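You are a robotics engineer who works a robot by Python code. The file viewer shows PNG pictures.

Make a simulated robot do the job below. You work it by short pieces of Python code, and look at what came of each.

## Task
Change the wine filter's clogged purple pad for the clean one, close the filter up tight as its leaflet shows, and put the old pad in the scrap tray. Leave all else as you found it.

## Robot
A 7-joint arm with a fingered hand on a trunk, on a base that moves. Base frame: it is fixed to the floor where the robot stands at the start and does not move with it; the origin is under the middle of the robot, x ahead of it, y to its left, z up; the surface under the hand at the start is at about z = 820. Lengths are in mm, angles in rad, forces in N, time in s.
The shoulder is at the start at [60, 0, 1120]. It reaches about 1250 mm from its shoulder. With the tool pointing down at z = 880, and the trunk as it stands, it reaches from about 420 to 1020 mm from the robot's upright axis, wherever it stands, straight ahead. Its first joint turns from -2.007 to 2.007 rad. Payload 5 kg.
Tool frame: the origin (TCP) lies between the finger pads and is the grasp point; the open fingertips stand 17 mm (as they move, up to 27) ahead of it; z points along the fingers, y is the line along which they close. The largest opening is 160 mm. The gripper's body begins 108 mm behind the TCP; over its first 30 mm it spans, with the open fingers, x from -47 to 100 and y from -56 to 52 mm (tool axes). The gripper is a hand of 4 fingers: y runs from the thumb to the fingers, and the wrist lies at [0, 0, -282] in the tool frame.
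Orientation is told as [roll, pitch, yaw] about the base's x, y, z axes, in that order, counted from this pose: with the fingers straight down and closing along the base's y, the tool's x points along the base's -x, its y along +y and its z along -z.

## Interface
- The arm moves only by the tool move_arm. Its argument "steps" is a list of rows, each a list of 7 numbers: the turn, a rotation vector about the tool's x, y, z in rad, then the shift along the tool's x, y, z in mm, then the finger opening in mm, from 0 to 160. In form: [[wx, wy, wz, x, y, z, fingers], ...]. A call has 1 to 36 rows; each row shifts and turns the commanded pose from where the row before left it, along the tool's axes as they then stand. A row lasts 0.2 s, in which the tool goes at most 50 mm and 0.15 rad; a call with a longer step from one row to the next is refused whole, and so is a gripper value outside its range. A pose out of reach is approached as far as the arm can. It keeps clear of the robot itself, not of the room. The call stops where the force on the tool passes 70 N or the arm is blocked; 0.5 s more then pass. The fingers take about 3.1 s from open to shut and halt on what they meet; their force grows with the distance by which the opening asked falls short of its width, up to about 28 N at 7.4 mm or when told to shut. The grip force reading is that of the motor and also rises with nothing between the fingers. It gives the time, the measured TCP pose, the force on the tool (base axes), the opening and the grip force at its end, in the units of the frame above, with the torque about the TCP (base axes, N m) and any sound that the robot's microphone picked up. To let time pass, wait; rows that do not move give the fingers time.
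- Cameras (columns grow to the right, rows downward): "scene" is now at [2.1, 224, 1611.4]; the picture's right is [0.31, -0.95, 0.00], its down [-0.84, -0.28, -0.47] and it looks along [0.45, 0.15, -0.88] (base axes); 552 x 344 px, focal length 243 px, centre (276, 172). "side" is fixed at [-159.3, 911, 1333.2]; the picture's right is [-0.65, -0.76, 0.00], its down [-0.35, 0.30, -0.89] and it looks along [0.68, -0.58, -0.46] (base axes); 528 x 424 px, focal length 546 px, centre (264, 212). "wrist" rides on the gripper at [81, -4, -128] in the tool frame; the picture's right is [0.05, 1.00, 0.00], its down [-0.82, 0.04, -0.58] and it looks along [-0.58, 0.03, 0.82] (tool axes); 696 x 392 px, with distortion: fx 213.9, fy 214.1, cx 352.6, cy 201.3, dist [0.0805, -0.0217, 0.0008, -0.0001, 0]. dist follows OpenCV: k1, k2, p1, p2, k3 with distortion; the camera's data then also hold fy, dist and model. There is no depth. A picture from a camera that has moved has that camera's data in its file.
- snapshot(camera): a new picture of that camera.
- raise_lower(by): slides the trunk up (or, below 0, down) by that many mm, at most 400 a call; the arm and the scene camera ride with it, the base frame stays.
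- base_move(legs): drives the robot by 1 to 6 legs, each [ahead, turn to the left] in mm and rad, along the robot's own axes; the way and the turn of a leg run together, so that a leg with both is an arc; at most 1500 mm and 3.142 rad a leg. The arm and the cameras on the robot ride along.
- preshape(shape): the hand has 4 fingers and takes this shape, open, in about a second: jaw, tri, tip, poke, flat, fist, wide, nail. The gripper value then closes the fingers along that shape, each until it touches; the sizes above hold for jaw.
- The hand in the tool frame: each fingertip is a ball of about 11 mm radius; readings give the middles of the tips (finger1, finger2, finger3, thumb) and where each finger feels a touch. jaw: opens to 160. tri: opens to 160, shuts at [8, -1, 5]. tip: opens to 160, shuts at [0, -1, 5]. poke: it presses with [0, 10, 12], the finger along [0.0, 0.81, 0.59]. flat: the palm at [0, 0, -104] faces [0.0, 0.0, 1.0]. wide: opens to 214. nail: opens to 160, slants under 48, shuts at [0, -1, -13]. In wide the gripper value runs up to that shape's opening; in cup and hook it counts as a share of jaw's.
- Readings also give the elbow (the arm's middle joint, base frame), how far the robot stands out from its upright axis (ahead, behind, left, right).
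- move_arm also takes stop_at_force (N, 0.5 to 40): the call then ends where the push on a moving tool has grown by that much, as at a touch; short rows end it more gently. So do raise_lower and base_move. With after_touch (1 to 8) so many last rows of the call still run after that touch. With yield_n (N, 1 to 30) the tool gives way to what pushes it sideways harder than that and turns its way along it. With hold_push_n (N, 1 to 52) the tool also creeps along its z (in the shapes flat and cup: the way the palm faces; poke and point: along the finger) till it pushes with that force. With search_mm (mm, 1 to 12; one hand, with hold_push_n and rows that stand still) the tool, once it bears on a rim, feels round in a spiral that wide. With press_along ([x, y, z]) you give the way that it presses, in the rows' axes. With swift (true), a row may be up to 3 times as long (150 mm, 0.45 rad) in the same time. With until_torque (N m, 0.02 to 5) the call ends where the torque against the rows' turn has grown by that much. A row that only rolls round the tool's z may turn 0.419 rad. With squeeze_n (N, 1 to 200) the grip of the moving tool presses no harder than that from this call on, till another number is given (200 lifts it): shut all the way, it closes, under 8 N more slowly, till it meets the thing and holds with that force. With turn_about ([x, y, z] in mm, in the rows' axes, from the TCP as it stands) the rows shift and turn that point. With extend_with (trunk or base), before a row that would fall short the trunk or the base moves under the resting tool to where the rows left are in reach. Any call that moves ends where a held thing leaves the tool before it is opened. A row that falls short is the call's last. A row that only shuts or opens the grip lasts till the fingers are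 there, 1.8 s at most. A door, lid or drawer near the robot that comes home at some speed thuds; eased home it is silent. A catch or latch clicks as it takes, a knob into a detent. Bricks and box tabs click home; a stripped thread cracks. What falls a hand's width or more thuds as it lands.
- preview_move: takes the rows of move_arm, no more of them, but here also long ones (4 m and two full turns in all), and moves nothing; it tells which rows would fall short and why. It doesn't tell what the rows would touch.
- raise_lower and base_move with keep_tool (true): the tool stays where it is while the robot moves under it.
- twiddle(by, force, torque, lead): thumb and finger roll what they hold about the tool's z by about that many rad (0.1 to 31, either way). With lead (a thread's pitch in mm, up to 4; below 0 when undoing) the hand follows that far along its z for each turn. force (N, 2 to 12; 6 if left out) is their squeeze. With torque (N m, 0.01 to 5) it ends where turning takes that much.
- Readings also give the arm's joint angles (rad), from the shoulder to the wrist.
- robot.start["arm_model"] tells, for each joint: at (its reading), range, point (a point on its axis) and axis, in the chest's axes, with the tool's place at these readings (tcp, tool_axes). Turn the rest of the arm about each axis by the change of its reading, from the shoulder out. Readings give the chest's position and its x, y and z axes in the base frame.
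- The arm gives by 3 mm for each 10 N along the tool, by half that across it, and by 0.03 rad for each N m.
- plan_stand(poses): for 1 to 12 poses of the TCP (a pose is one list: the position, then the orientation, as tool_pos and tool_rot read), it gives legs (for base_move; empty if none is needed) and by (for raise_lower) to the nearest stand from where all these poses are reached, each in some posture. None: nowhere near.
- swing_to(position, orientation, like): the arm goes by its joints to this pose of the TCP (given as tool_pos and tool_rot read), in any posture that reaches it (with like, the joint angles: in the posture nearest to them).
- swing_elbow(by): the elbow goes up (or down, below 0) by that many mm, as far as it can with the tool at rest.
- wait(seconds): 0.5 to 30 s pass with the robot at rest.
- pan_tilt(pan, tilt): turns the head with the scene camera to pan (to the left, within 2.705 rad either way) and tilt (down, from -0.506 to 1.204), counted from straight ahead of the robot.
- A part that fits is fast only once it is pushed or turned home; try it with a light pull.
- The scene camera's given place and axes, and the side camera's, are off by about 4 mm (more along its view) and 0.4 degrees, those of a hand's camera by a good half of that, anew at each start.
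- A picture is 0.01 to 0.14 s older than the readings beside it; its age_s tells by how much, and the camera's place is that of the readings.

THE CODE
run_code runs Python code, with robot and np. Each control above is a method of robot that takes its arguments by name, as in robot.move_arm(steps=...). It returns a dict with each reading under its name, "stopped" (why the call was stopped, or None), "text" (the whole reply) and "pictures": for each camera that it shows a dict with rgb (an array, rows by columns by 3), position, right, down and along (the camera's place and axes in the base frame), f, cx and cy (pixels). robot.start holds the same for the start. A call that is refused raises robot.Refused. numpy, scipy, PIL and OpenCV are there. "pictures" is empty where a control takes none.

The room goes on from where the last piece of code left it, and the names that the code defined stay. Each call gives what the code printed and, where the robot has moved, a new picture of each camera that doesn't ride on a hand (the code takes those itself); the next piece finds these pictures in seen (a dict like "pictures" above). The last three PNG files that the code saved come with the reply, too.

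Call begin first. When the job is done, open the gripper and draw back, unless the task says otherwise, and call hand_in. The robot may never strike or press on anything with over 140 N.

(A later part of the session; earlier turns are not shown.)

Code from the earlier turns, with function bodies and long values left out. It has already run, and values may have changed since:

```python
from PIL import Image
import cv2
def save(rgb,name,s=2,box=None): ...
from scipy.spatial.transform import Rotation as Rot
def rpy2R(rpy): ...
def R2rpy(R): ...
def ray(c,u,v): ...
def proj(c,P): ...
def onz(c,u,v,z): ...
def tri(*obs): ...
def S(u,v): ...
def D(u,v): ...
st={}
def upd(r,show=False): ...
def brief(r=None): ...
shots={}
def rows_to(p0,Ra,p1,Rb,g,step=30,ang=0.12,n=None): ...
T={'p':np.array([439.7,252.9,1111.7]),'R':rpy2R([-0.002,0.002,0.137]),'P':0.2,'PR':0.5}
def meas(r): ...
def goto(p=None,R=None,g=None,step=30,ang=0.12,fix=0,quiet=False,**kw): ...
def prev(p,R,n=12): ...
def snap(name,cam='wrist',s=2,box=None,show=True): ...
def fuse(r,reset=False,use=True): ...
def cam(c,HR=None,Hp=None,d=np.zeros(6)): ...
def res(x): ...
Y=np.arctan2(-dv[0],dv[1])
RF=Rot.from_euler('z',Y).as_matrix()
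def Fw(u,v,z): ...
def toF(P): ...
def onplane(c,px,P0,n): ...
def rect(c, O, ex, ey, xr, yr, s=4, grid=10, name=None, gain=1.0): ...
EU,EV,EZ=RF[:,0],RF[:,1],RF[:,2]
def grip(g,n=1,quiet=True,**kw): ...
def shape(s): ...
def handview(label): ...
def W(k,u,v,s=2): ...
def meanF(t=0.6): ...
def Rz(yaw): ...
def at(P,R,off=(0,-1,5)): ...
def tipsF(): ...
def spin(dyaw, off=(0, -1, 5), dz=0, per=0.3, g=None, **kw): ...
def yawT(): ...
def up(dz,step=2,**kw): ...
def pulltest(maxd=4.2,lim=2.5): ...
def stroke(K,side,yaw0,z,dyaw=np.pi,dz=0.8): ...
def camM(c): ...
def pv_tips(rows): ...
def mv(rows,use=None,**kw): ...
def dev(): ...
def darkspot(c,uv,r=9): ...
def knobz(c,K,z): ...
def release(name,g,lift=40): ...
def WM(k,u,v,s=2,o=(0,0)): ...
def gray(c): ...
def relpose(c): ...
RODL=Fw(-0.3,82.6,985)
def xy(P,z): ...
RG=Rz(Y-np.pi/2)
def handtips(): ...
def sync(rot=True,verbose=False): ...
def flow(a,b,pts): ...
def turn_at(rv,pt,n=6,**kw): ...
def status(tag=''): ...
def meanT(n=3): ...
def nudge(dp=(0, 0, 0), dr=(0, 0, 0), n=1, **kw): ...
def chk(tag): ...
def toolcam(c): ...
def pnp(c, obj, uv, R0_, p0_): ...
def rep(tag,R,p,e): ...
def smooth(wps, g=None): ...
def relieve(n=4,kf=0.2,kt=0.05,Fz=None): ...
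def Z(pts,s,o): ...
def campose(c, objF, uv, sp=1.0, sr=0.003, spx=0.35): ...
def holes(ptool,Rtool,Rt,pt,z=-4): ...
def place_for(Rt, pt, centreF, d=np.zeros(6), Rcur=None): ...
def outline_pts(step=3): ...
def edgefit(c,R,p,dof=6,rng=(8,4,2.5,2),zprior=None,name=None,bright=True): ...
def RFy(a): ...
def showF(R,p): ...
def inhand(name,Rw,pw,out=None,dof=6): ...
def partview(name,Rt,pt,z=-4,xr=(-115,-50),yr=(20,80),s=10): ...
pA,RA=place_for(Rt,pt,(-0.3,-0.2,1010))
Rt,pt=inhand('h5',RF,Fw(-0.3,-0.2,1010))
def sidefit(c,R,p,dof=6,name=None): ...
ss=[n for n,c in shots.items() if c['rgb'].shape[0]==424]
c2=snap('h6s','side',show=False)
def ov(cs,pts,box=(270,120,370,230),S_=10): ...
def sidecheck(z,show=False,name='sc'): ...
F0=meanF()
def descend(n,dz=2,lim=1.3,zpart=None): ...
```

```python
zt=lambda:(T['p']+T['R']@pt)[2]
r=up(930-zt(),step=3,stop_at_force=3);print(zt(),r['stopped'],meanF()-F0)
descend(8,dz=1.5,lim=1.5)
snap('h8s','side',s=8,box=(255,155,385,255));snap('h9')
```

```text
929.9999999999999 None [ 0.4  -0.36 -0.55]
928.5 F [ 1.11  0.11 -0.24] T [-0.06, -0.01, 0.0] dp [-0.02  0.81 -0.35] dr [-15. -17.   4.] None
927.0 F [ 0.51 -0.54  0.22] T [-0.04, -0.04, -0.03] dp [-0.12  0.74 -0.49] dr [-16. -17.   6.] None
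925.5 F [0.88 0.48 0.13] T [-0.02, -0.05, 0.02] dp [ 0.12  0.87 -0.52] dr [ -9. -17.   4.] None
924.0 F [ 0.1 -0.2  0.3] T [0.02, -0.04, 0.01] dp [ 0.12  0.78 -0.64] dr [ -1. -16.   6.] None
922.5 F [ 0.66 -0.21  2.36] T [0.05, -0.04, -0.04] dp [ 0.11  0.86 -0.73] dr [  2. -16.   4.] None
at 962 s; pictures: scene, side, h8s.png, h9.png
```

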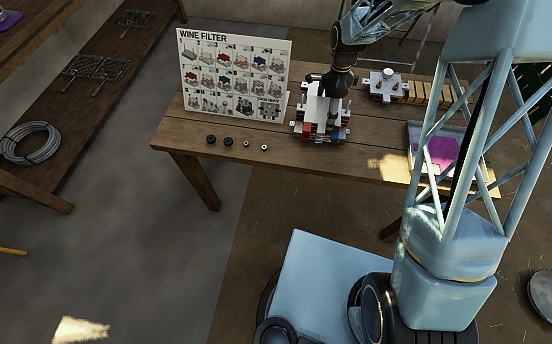

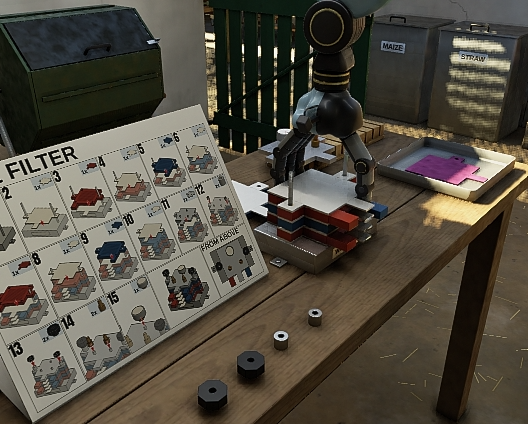

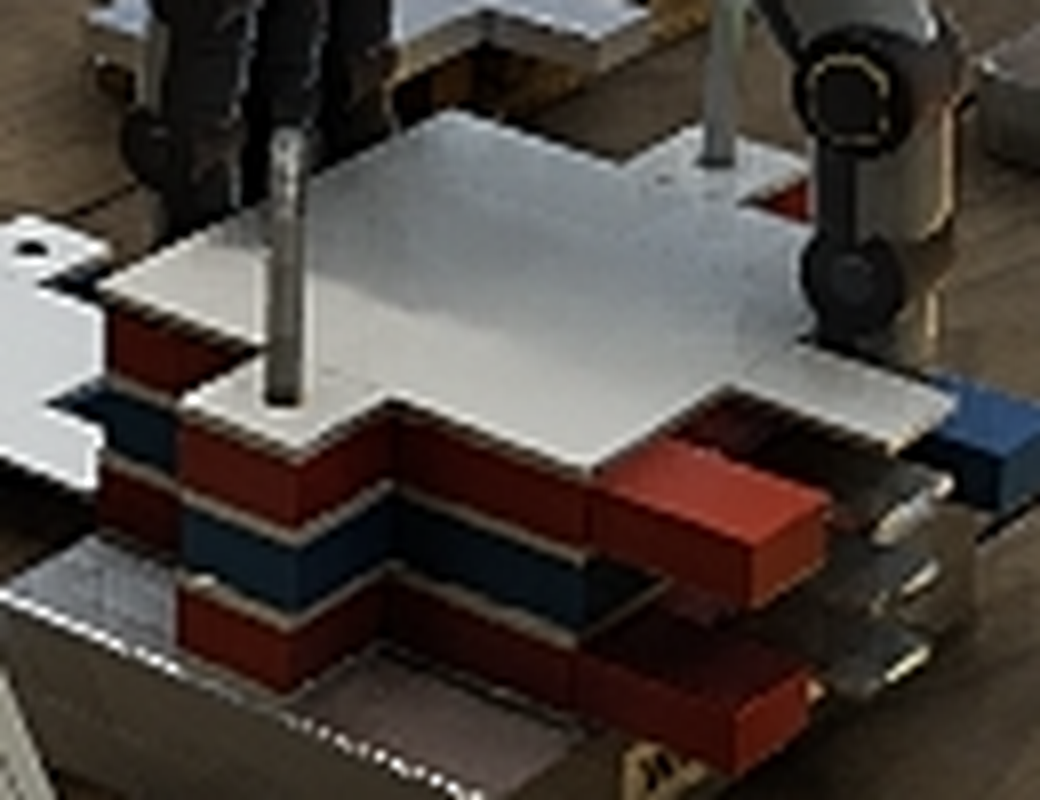

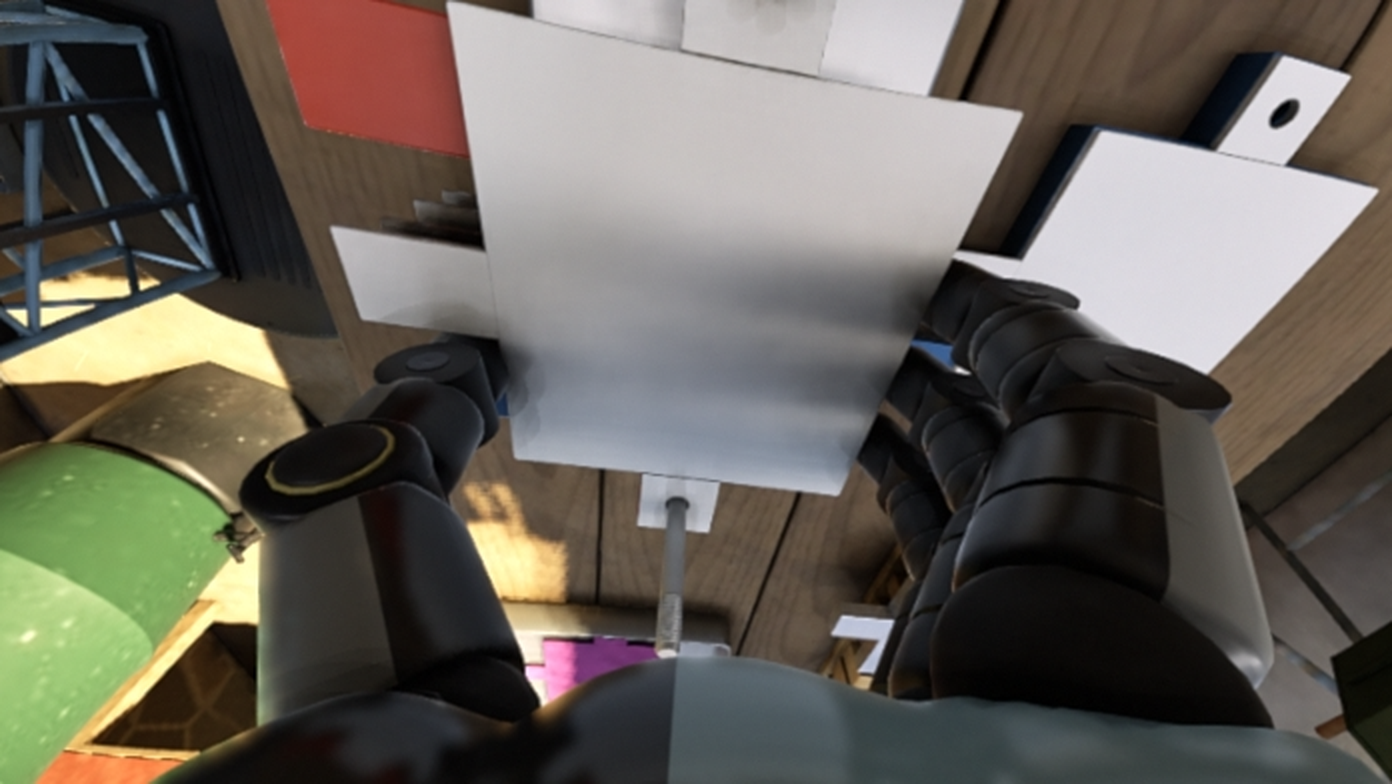

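```python
grip(140,2);grip(157,2);print(meanF());sync(verbose=True)
r=up(30,step=5,stop_at_force=3);print(r['stopped'])
goto(xy(T['p'],1020),quiet=True,step=20)
snap('i0',show=False)
Rq,pq,q=edgefit(cam(shots['i0']),RF,Fw(0,0,921.5),dof=6);print('stack top',showF(Rq,pq),q)
goto(Fw(215,-20,1020),RG,quiet=True,step=25)
goto(Fw(215,-20,885),RG,quiet=True,step=20);sync(verbose=True)
c=snap('i1')
Rb,pb,q=edgefit(cam(c),RFy(0.03),Fw(215,5,840.5),dof=3,rng=(14,8,4,2.5,2),name='ef.png');print(showF(Rb,pb),q)
Rb6,pb6,q=edgefit(cam(c),Rb,pb,dof=6);print(showF(Rb6,pb6),q)
```

```text
[ 0.35  0.04 -0.32]
sync dp [0.43 1.89 1.78] dr [ 1.58 -1.22  0.2 ] res 0.19
None
stack top (array([  2.08,   1.84, 926.26]), array([4.5, 0.4, 3.7])) (168, 186, 0.13)
sync dp [-0.13  0.44  0.08] dr [ 0.04 -0.14 -0.11] res 0.47
(array([214.21,   4.64, 840.5 ]), array([ 0. ,  0. , -8.7])) (129, 201, 0.2)
(array([214.54,   4.65, 841.88]), array([  1.1,  -3.8, -10.6])) (198, 201, 0.16)
at 972 s; pictures: scene, side, i1.png, ef.png
```

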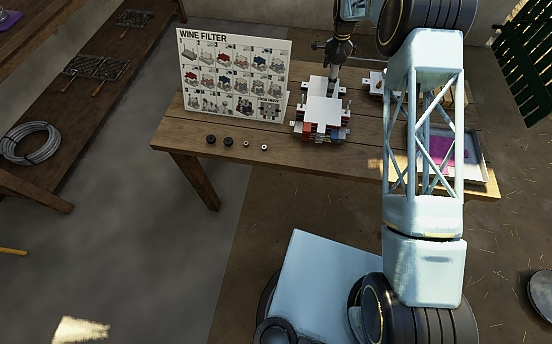

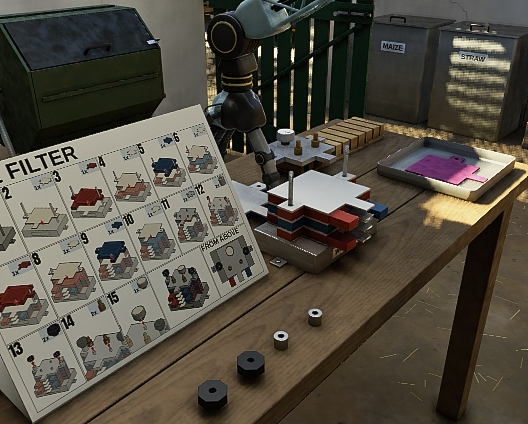

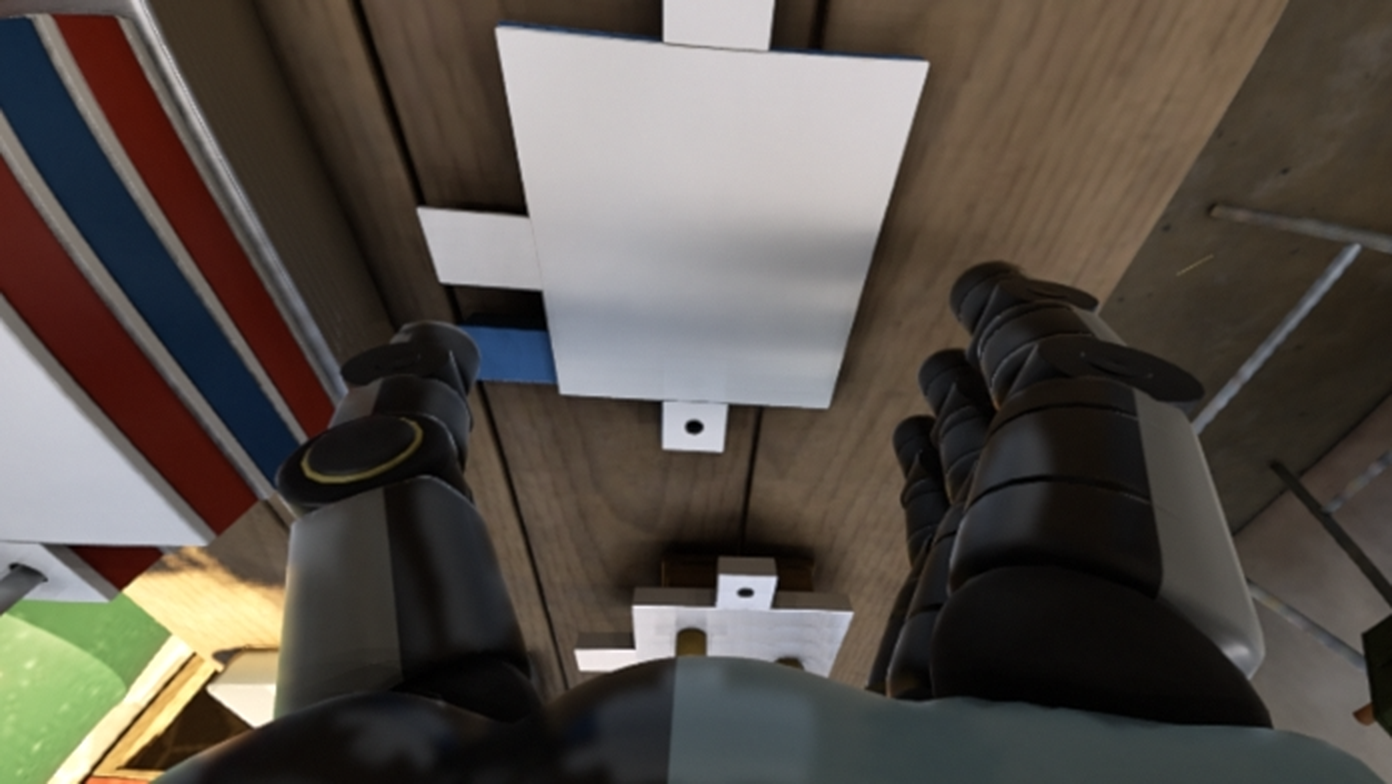

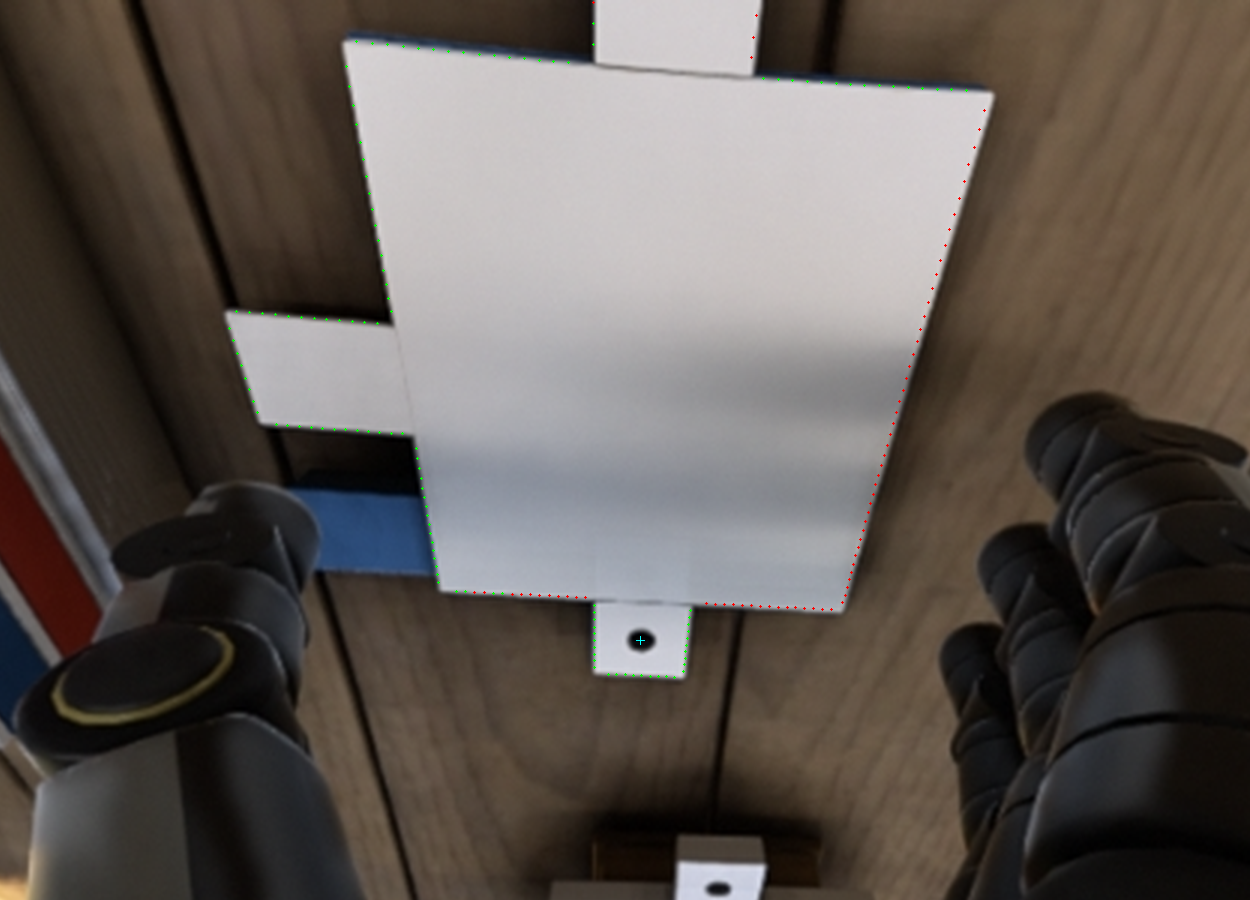

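```python
c=cam(shots['i1'])
a=rect(c,Fw(66,0,0),-EV,EZ,(-70,70),(840,935),s=8,grid=10,name='back.png',gain=1.4)
for n in ['b0','b1','b2','c1','c2','d0','d1','e11','e12','i0']:
    c_=shots[n];print(n,toF(c_['Tp']).round(1),toF(c_['mp']).round(1))
for n,z in [('b0',941),('b1',941),('c1',921),('c2',921),('e12',901),('i0',923)]:
    for cf in (cam,camM):
        try:
            R_,p_,q=edgefit(cf(shots[n]),RF,Fw(0,0,z),dof=6);print(n,cf.__name__,showF(R_,p_),q)
        except Exception as e: print(n,e)
```

```text
b0 [   1.5   11.8 1000. ] [ -1.2  10.7 999. ]
b1 [  1.1  12.  935.4] [  2.9  13.4 934.5]
b2 [  2.2  13.2 945.4] [  3.2  14.3 945.9]
c1 [  1.5 -11.8 916. ] [  2.6  -9.2 915.7]
c2 [  1.8 -11.8 926. ] [  1.7 -11.3 924.9]
d0 [  -0.   15. 1030.] [  -1.2   15.  1031.4]
d1 [  1.7  28.  907.5] [ -0.1  28.  907.9]
e11 [-50.8   0.2 907.8] [-50.7   0.5 907. ]
e12 [-51.    0.6 927.5] [-49.7   0.7 928.4]
i0 [   2.3  -17.4 1020. ] [   1.1  -16.6 1019.1]
b0 cam (array([  3.39,   0.4 , 947.44]), array([ 4.9,  2.5, -0.7])) (206, 214, 0.16)
b0 camM (array([  0.98,  -0.76, 946.46]), array([ 3.8, -2.4,  1. ])) (206, 214, 0.16)
b1 cam (array([  0.13,  -0.79, 946.03]), array([  2.4,   2.8, -23.4])) (153, 165, 0.19)
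b1 camM (array([  2.18,   0.62, 945.14]), array([-0.3, -0.8, -1.7])) (153, 165, 0.19)
c1 cam (array([  1.  ,  -0.01, 925.71]), array([ 3.9,  1.8, 16.1])) (160, 177, 0.21)
c1 camM (array([  2.16,   2.6 , 925.4 ]), array([ 3.5, -1.4,  8.9])) (160, 177, 0.21)
c2 cam (array([  0.67,   0.93, 935.58]), array([-6.5,  0.7,  2.8])) (153, 173, 0.19)
c2 camM (array([  0.49,   1.52, 934.43]), array([-10.2,  -1. ,   7.5])) (153, 173, 0.19)
e12 cam (array([ -2.2 ,  -0.75, 905.39]), array([-2. , -1.8,  5.6])) (166, 184, 0.15)
e12 camM (array([ -0.97,  -0.53, 906.18]), array([-3.5, -0.1,  8.7])) (166, 184, 0.15)
i0 cam (array([  2.08,   1.84, 926.26]), array([4.5, 0.4, 3.7])) (168, 186, 0.13)
i0 camM (array([  0.8 ,   2.43, 925.31]), array([2.2, 1.3, 4.9])) (168, 186, 0.13)
at 972 s; pictures: back.png
```

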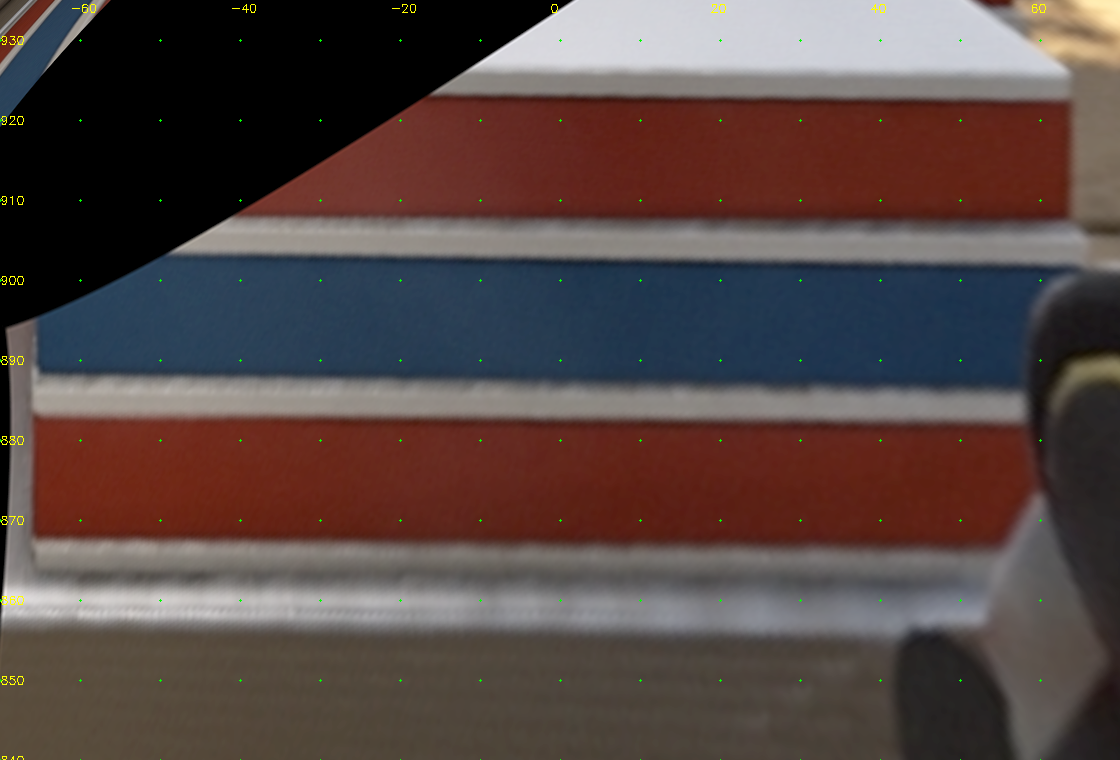

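```python
c0=shots['i1'];Rt0=c0['TR'].T@Rb6;pt0=c0['TR'].T@(pb6-c0['Tp'])
a=partview('i1',Rt0,pt0,yr=(-80,-20))
phi=-np.radians(7)
Rg=Rz(Y-0.01-np.pi/2+phi)@Rot.from_rotvec([-0.012,0,0]).as_matrix()
pc=pb6+Rb@np.array([3.2,18.4,0])
goto(xy(pc,870),Rg,g=157,quiet=True)
r=goto(xy(pc,846),Rg,step=6,stop_at_force=3,quiet=True);print(r['stopped'],meanF())
snap('j0');Rt,pt=inhand('j0',Rb6,pb6)
b=partview('j0',Rt,pt,yr=(-80,-20))
Image.fromarray(np.hstack([a,b])).save('cmp.png')
```

```text
None [ 0.23  0.   -0.19]
j0 q (200, 211, 0.17) pt [-18.96   0.83   5.19] world (array([216.29,   4.1 , 840.82]), array([ -0.9,  -2.6, -12.8])) 
  tips in part [[93.2, 37.4, 1.0], [89.6, 9.3, -0.4], [86.1, -21.4, -0.7], [-88.7, 29.2, 0.2]]
at 975 s; pictures: scene, side, j0.png, cmp.png
```

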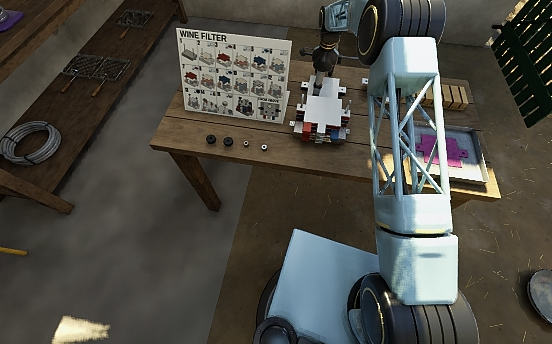

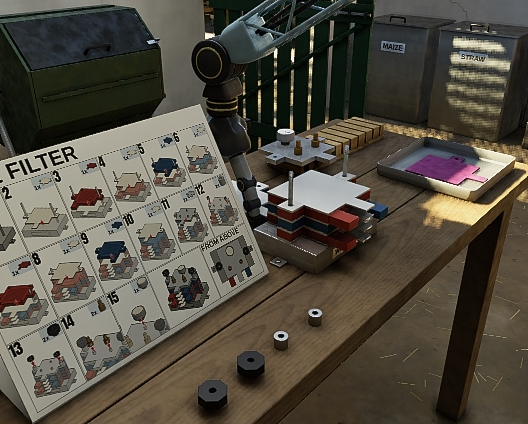

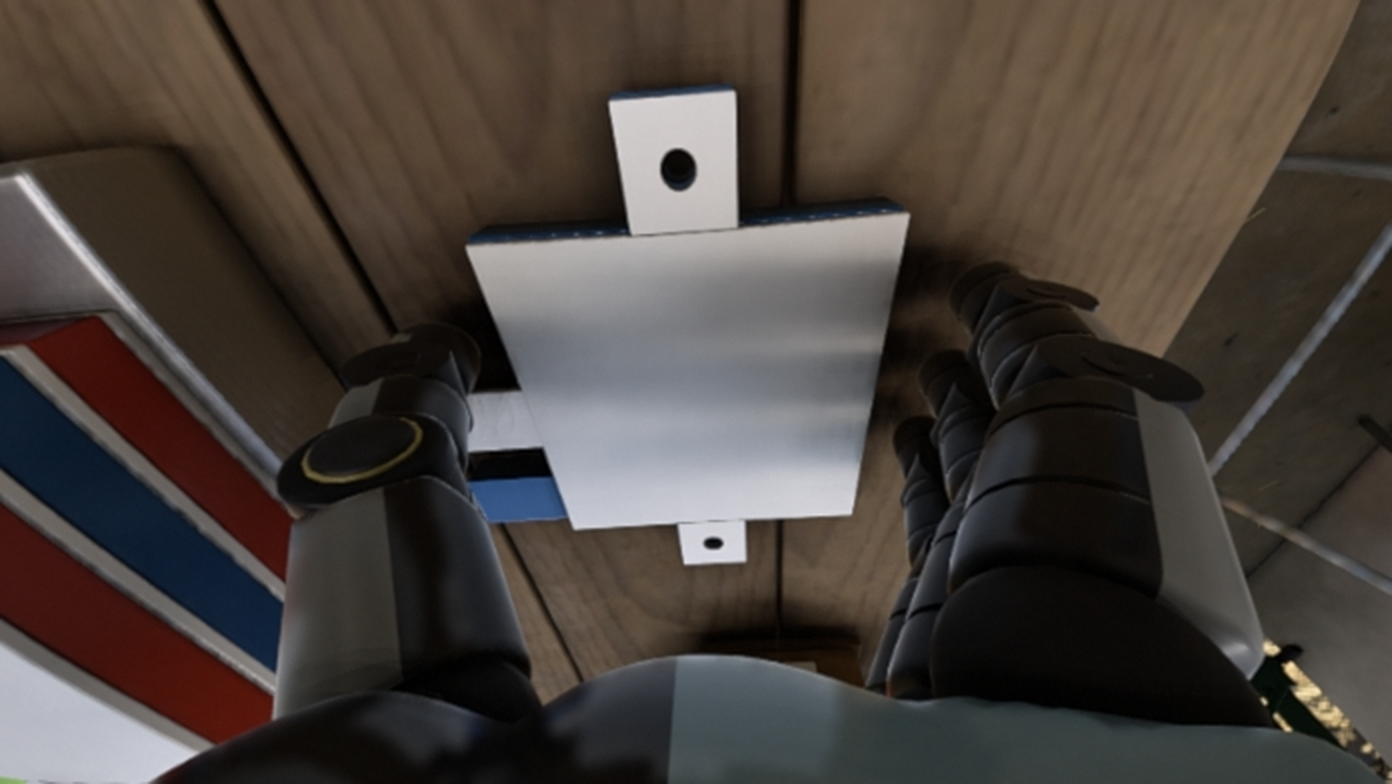

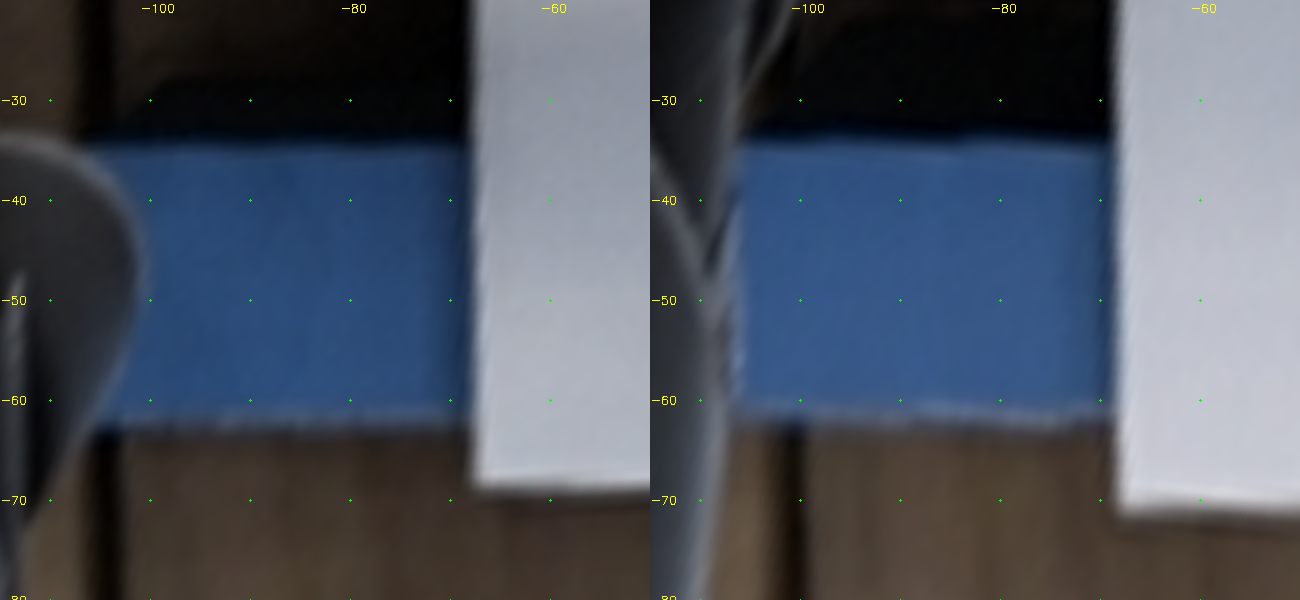

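```python
for n in ['f1','f2','f3','f4','f5','f6']:
    c_=shots[n];print(n,toF(c_['Tp']).round(1),(R2rpy(c_['TR'])-[0,0,Y]).round(3))
Image.fromarray(np.vstack([np.hstack([shots[n]['rgb'] for n in ns]) for ns in (['f2','f3'],['f4','f5'],['f6','f1'])])).save('fs.png')
c=shots['j0']
a=partview('i1',Rt0,pt0,xr=(-75,75),yr=(58,85),z=0,s=10)
b=partview('j0',Rt,pt,xr=(-75,75),yr=(58,108),z=-4,s=10)
Image.fromarray((255*(np.vstack([a,b])/255)**0.6).astype(np.uint8)).save('cmp.png')
print((toolcam(c0)['position']-pt0)@Rt0,(toolcam(c)['position']-pt)@Rt)
```

```text
f1 [ -47. -250.  890.] [ 0.    0.   -1.57]
f2 [ -47. -345.  890.] [ 0.    0.   -1.57]
f3 [  -4. -219.  875.] [0.01 0.   0.12]
f4 [   1.8 -216.7  841.5] [ 0.01  0.   -0.08]
f5 [   1.8 -216.7  841.5] [ 0.01  0.   -0.08]
f6 [   1.4 -216.7  881.6] [ 0.01  0.   -0.07]
[ -1.73  55.5  173.54] [  7.44  98.21 135.61]
at 975 s; pictures: fs.png, cmp.png
```

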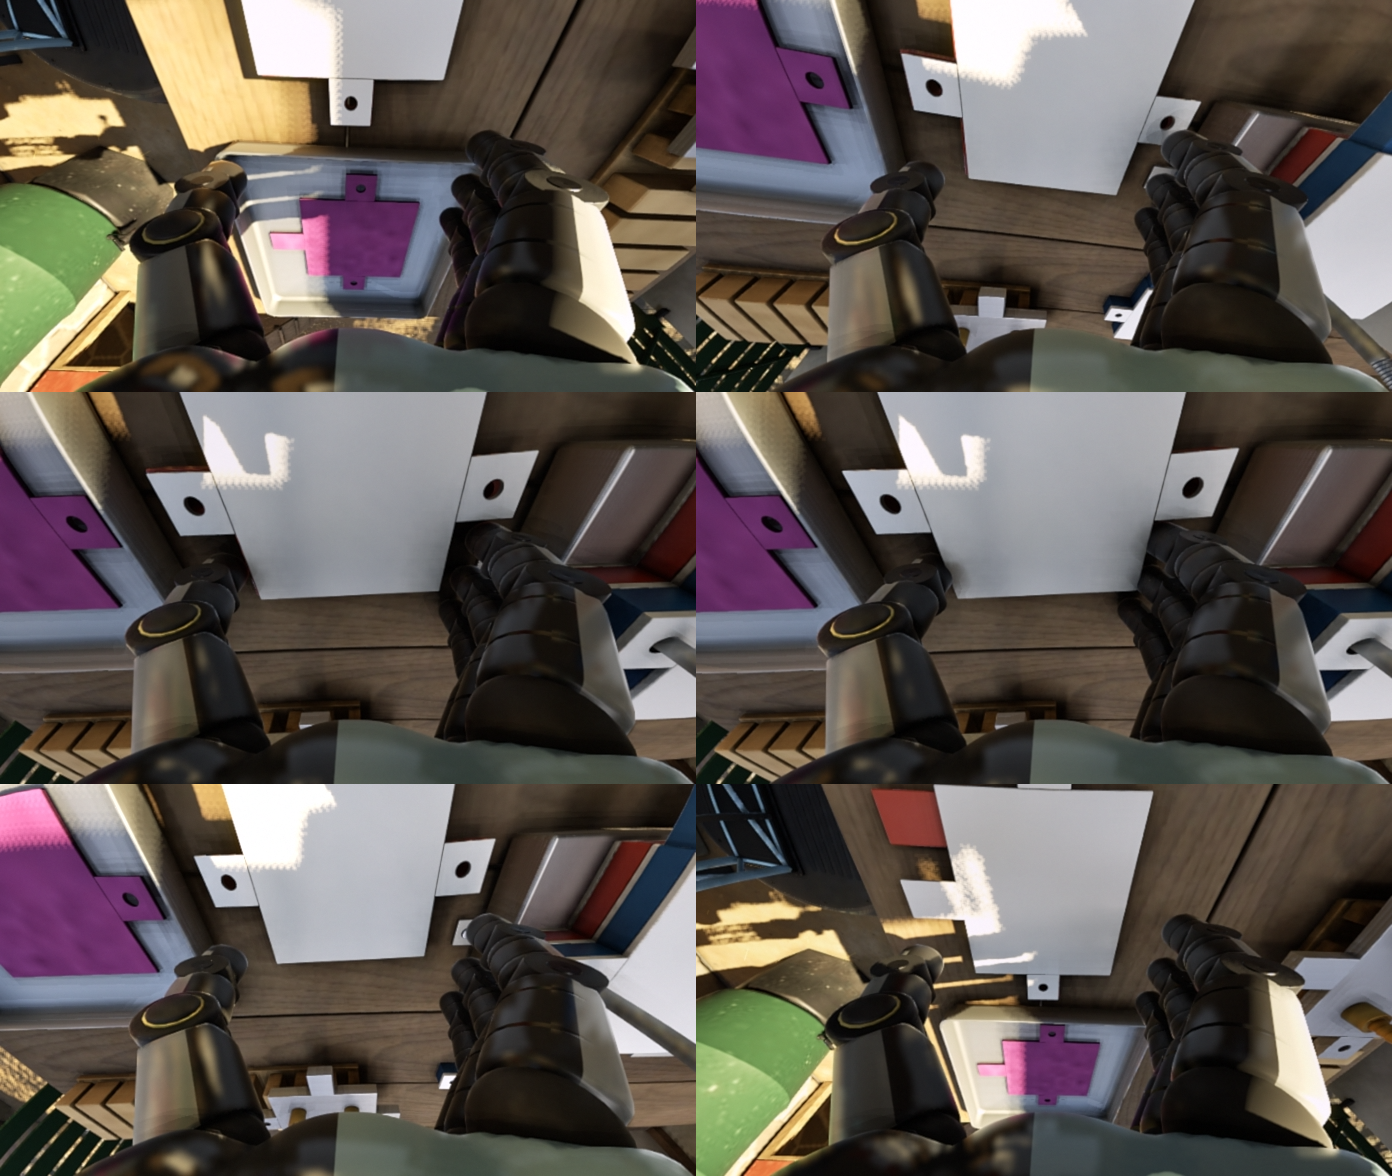

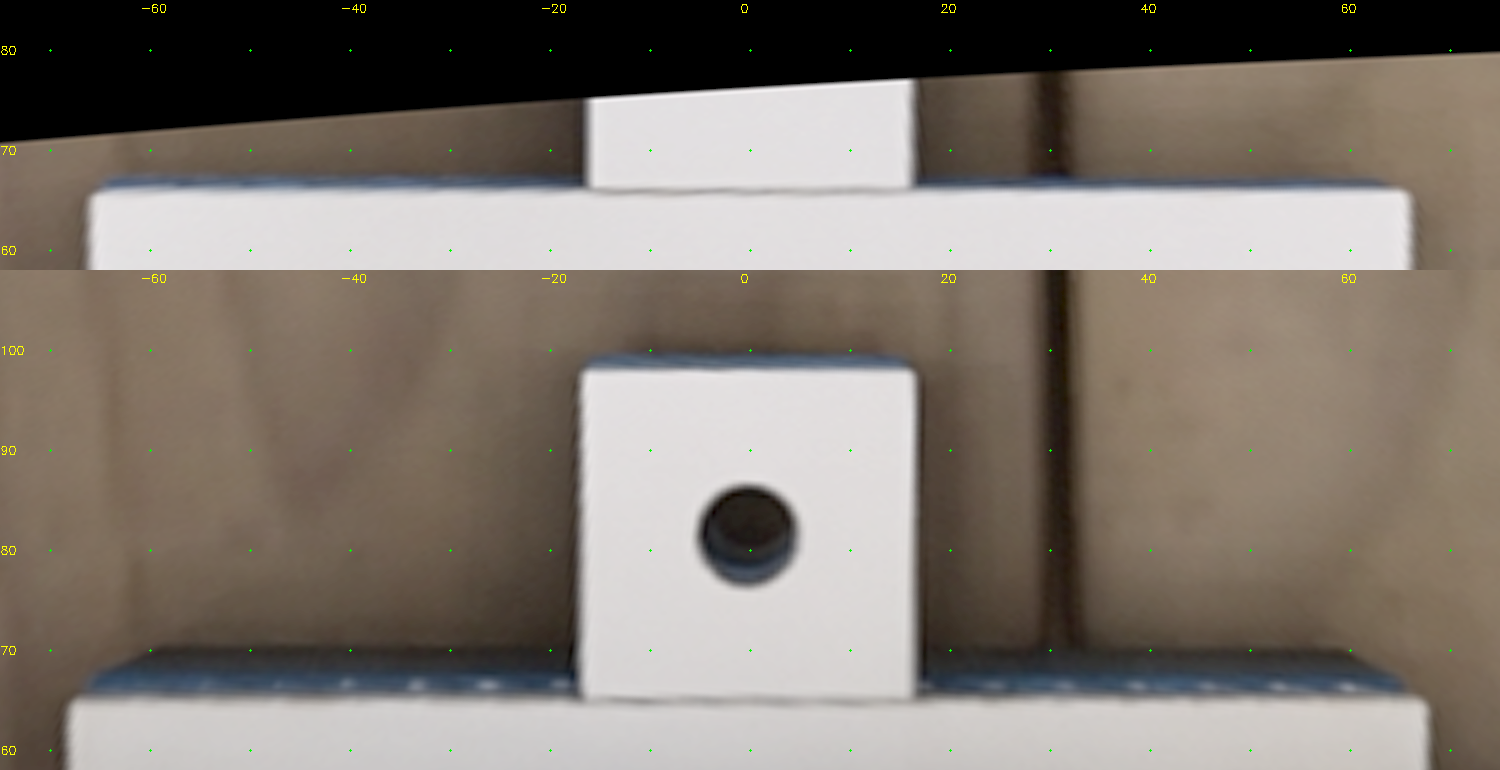

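```python
r=goto(xy(pc,837.9),Rg,step=2,stop_at_force=2.5,quiet=True);print(r['stopped'],meanF())
snap('j1',show=False);Rt,pt=inhand('j1',Rb6,pb6)
grip(140,2,squeeze_n=10)
grip(115,4,squeeze_n=10);status('gripped')
up(10,step=2);status('lifted')
snap('j3');Rt,pt=inhand('j3',Rb6,pb6+[0,0,10])
b=partview('j3',Rt,pt,xr=(-75,75),yr=(58,108),z=-4,s=10)
Image.fromarray((255*(b/255)**0.6).astype(np.uint8)).save('cmp.png');print((toolcam(c)['position']-pt)@Rt)
```

```text
None [-0.01  0.56  0.07]
j1 q (197, 206, 0.17) pt [-19.71   0.37  -2.74] world (array([215.64,   3.44, 840.65]), array([ -1.2,  -2.5, -12.8])) 
  tips in part [[93.8, 38.1, -6.9], [90.2, 9.9, -8.3], [86.8, -20.8, -8.6], [-88.1, 29.9, -7.7]]
gripped F [ 0.84  0.33 -0.32] T [0.05, 0.04, 0.02] w 129.7 gf 9.7 z 838.3 
   tips [[30.3, 72.3, 7.1], [0.5, 73.9, 6.7], [-29.8, 76.0, 6.0], [0.2, -76.5, 4.6]] 
   touch [[29.1, 62.8, 7.9], [-0.7, 65.5, 6.1], [-31.4, 67.6, 5.2], [0.8, -66.2, 3.2]]
lifted F [ 0.3  -0.3  -2.62] T [0.03, 0.0, 0.02] w 129.6 gf 10.1 z 847.8 
   tips [[30.3, 72.3, 7.1], [0.5, 73.9, 6.7], [-29.8, 76.0, 6.0], [0.2, -76.5, 4.6]] 
   touch [[29.2, 63.1, 6.6], [-1.0, 65.0, 6.1], [-31.3, 68.3, 4.7], [1.1, -66.9, 2.8]]
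j3 q (176, 195, 0.2) pt [-19.83   1.91  -3.2 ] world (array([217.14,   3.11, 851.12]), array([  3. ,  -8.7, -35.8])) 
  tips in part [[74.9, 43.1, -10.2], [73.6, 13.3, -9.7], [72.8, -17.1, -8.9], [-76.1, 27.4, -8.2]]
[  5.04  99.83 126.79]
at 983 s; pictures: scene, side, j3.png, cmp.png
```

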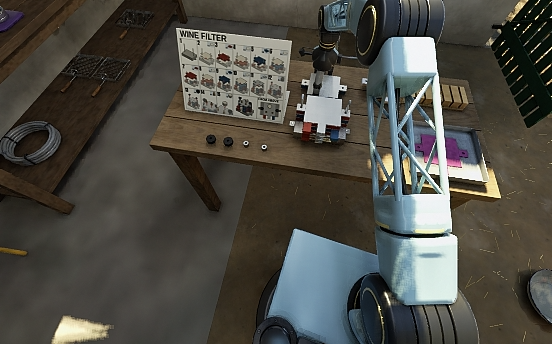

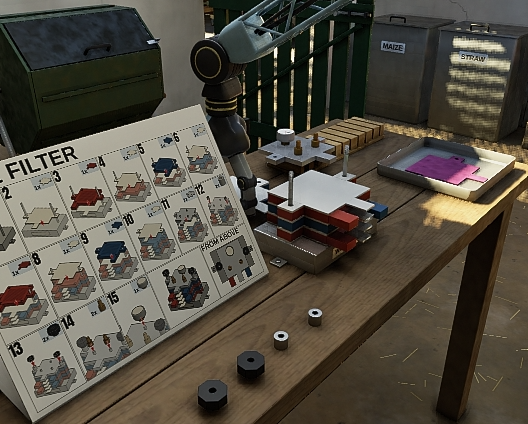

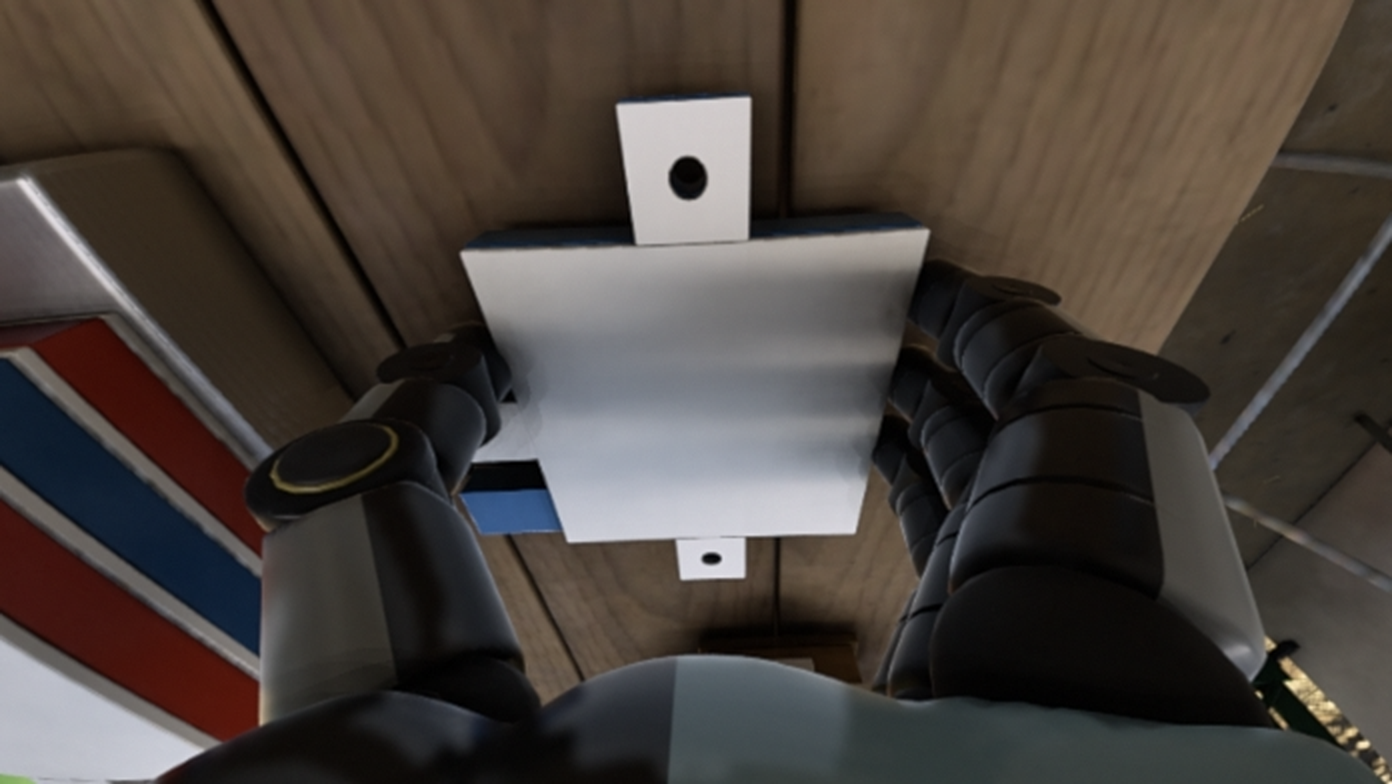

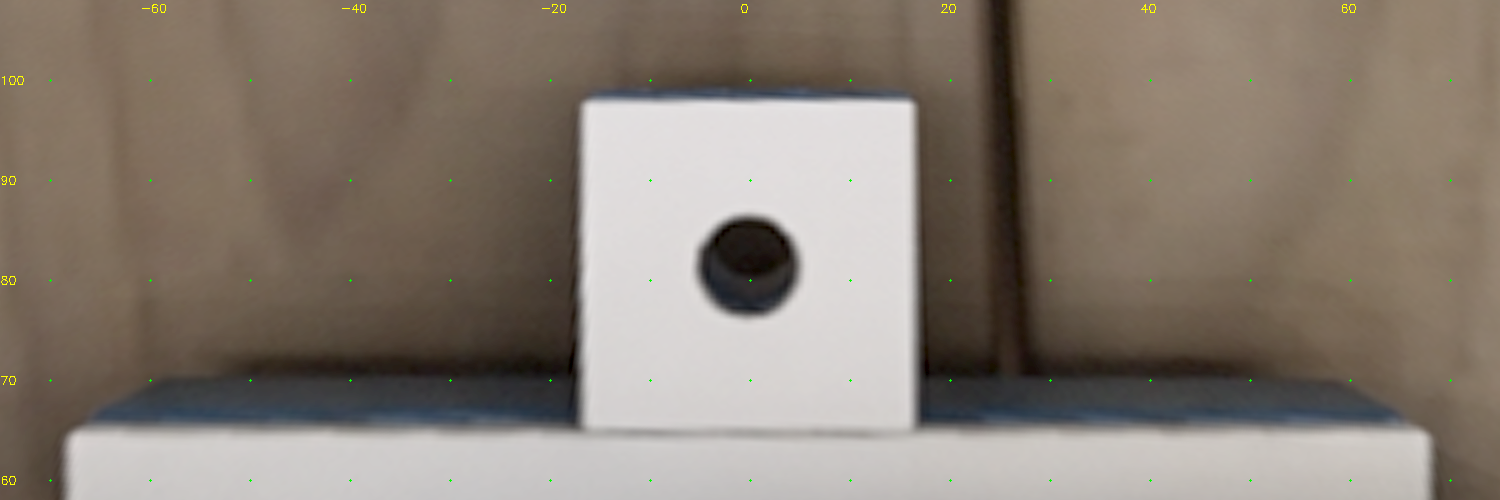

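```python
pA,RA=place_for(Rt,pt,(-0.3,-0.6,1035))
goto(xy(T['p'],900),step=10,quiet=True)
mv(smooth([(xy(T['p'],1035),T['R'],10),(pA,RA,16)]))
sync(verbose=True)
goto(pA,RA,quiet=True);status('over')
snap('j4',show=False);Rt,pt=inhand('j4',RF,Fw(-0.3,-0.6,1035))
pA,RA=place_for(Rt,pt,(-0.3,-0.6,1011))
goto(pA,RA,step=4,quiet=True,stop_at_force=2.5)
snap('j5');Rt,pt=inhand('j5',RF,Fw(-0.3,-0.6,1011))
print('side',sidecheck(1011),toF(st['p'])-toF(T['p']))
save(shots['sc']['rgb'],'sc.png',8,(255,125,385,225))
```

```text
sync dp [-0.14 -0.62  0.06] dr [-1.43  0.49 -0.21] res 0.25
over F [-0.02  0.43 -2.24] T [0.02, -0.01, 0.06] w 128.8 gf 9.9 z 1029.8 
   tips [[30.3, 72.3, 7.1], [0.5, 73.9, 6.7], [-29.6, 75.7, 6.9], [0.4, -78.5, 4.0]] 
   touch [[29.6, 62.4, 7.4], [-1.0, 64.9, 6.2], [-31.8, 68.4, 5.3], [1.3, -68.3, 1.9]]
j4 q (161, 181, 0.23) pt [-19.8    1.32  -3.07] world (array([  -0.89,   -0.51, 1034.87]), array([22.9, -4.6, -6. ])) 
  tips in part [[75.2, 43.2, -11.4], [74.1, 13.4, -10.2], [73.2, -16.7, -9.6], [-77.7, 27.1, -7.7]]
j5 q (161, 186, 0.2) pt [-19.83   1.34  -3.02] world (array([  -0.28,   -0.63, 1010.95]), array([12.2, -4.7, -0.3])) 
  tips in part [[75.1, 43.1, -12.3], [74.5, 12.4, -10.1], [73.1, -16.8, -9.7], [-77.7, 27.0, -7.6]]
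side [[0.33, -0.23], [1.36, 0.27]] [ 1.94  0.05 -0.89]
at 993 s; pictures: scene, side, j5.png, sc.png
```

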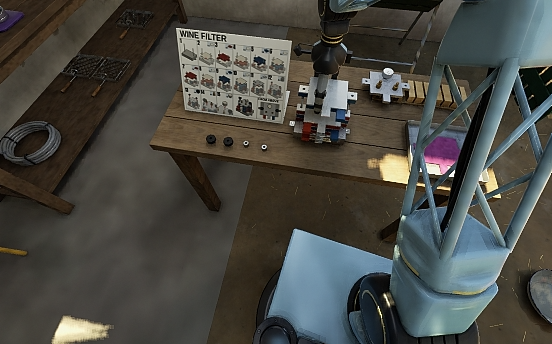

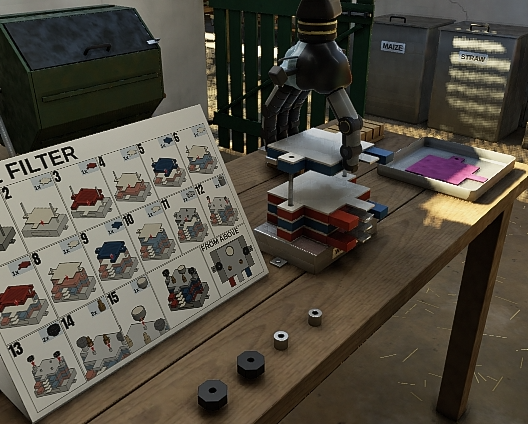

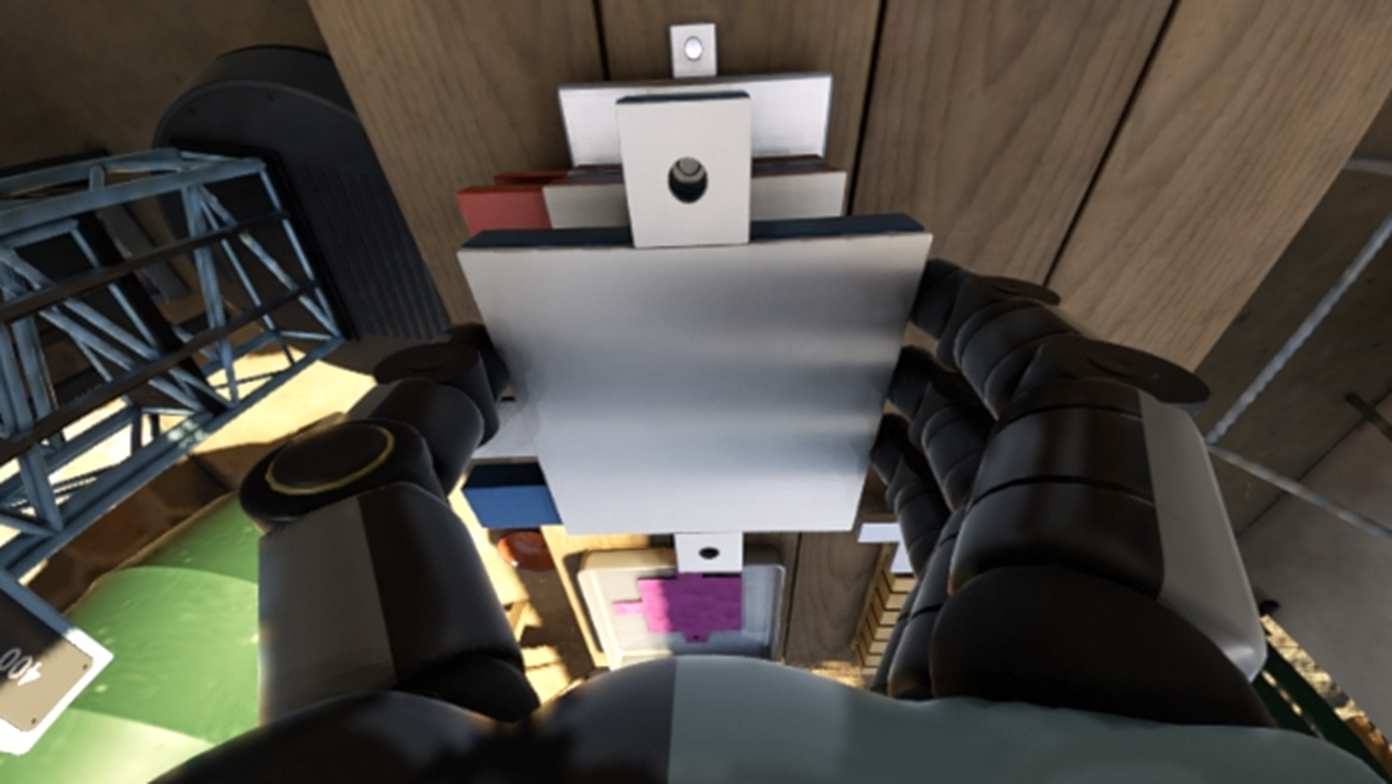

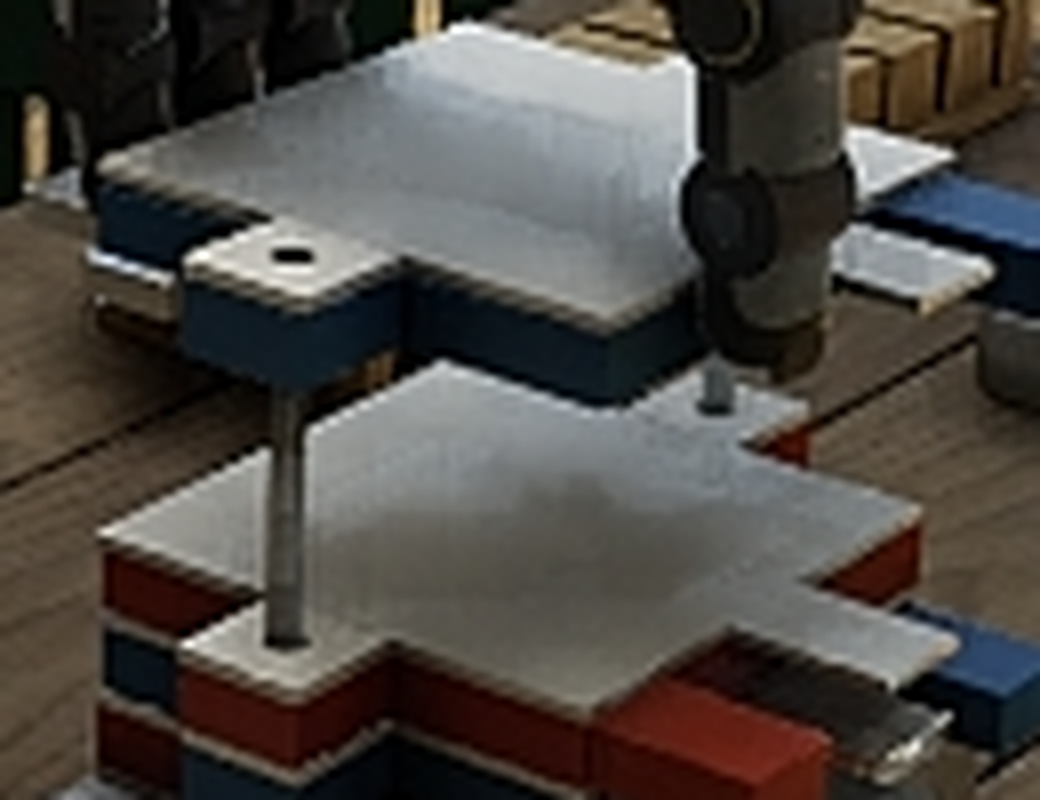

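```python
pA,RA=place_for(Rt,pt,(-0.3,-0.6,1010))
goto(pA,RA,step=4,quiet=True,stop_at_force=2.5)
c=snap('j6',s=8,box=(265,0,435,125));Rt,pt=inhand('j6',RF,Fw(-0.3,-0.6,1010))
cw=cam(c)
print('pred base corners',proj(cw,Fw(-70,100,857)),proj(cw,Fw(70,100,857)),'rod top',proj(cw,RODL))
print('pad corners',proj(cw,Fw(-66,66,925)),proj(cw,Fw(66,66,925)))
```

```text
j6 q (163, 189, 0.21) pt [-19.85   1.36  -3.  ] world (array([  -0.29,   -0.62, 1009.98]), array([ 1. ,  0.2, -0. ])) 
  tips in part [[75.1, 43.1, -12.3], [74.4, 12.4, -10.1], [73.1, -16.8, -9.6], [-77.8, 27.0, -7.7]]
pred base corners [[278.36  39.  ]] [[418.87  32.03]] rod top [[344.71  78.63]]
pad corners [[272.37  91.9 ]] [[426.07  85.36]]
at 994 s; pictures: scene, side, j6.png
```

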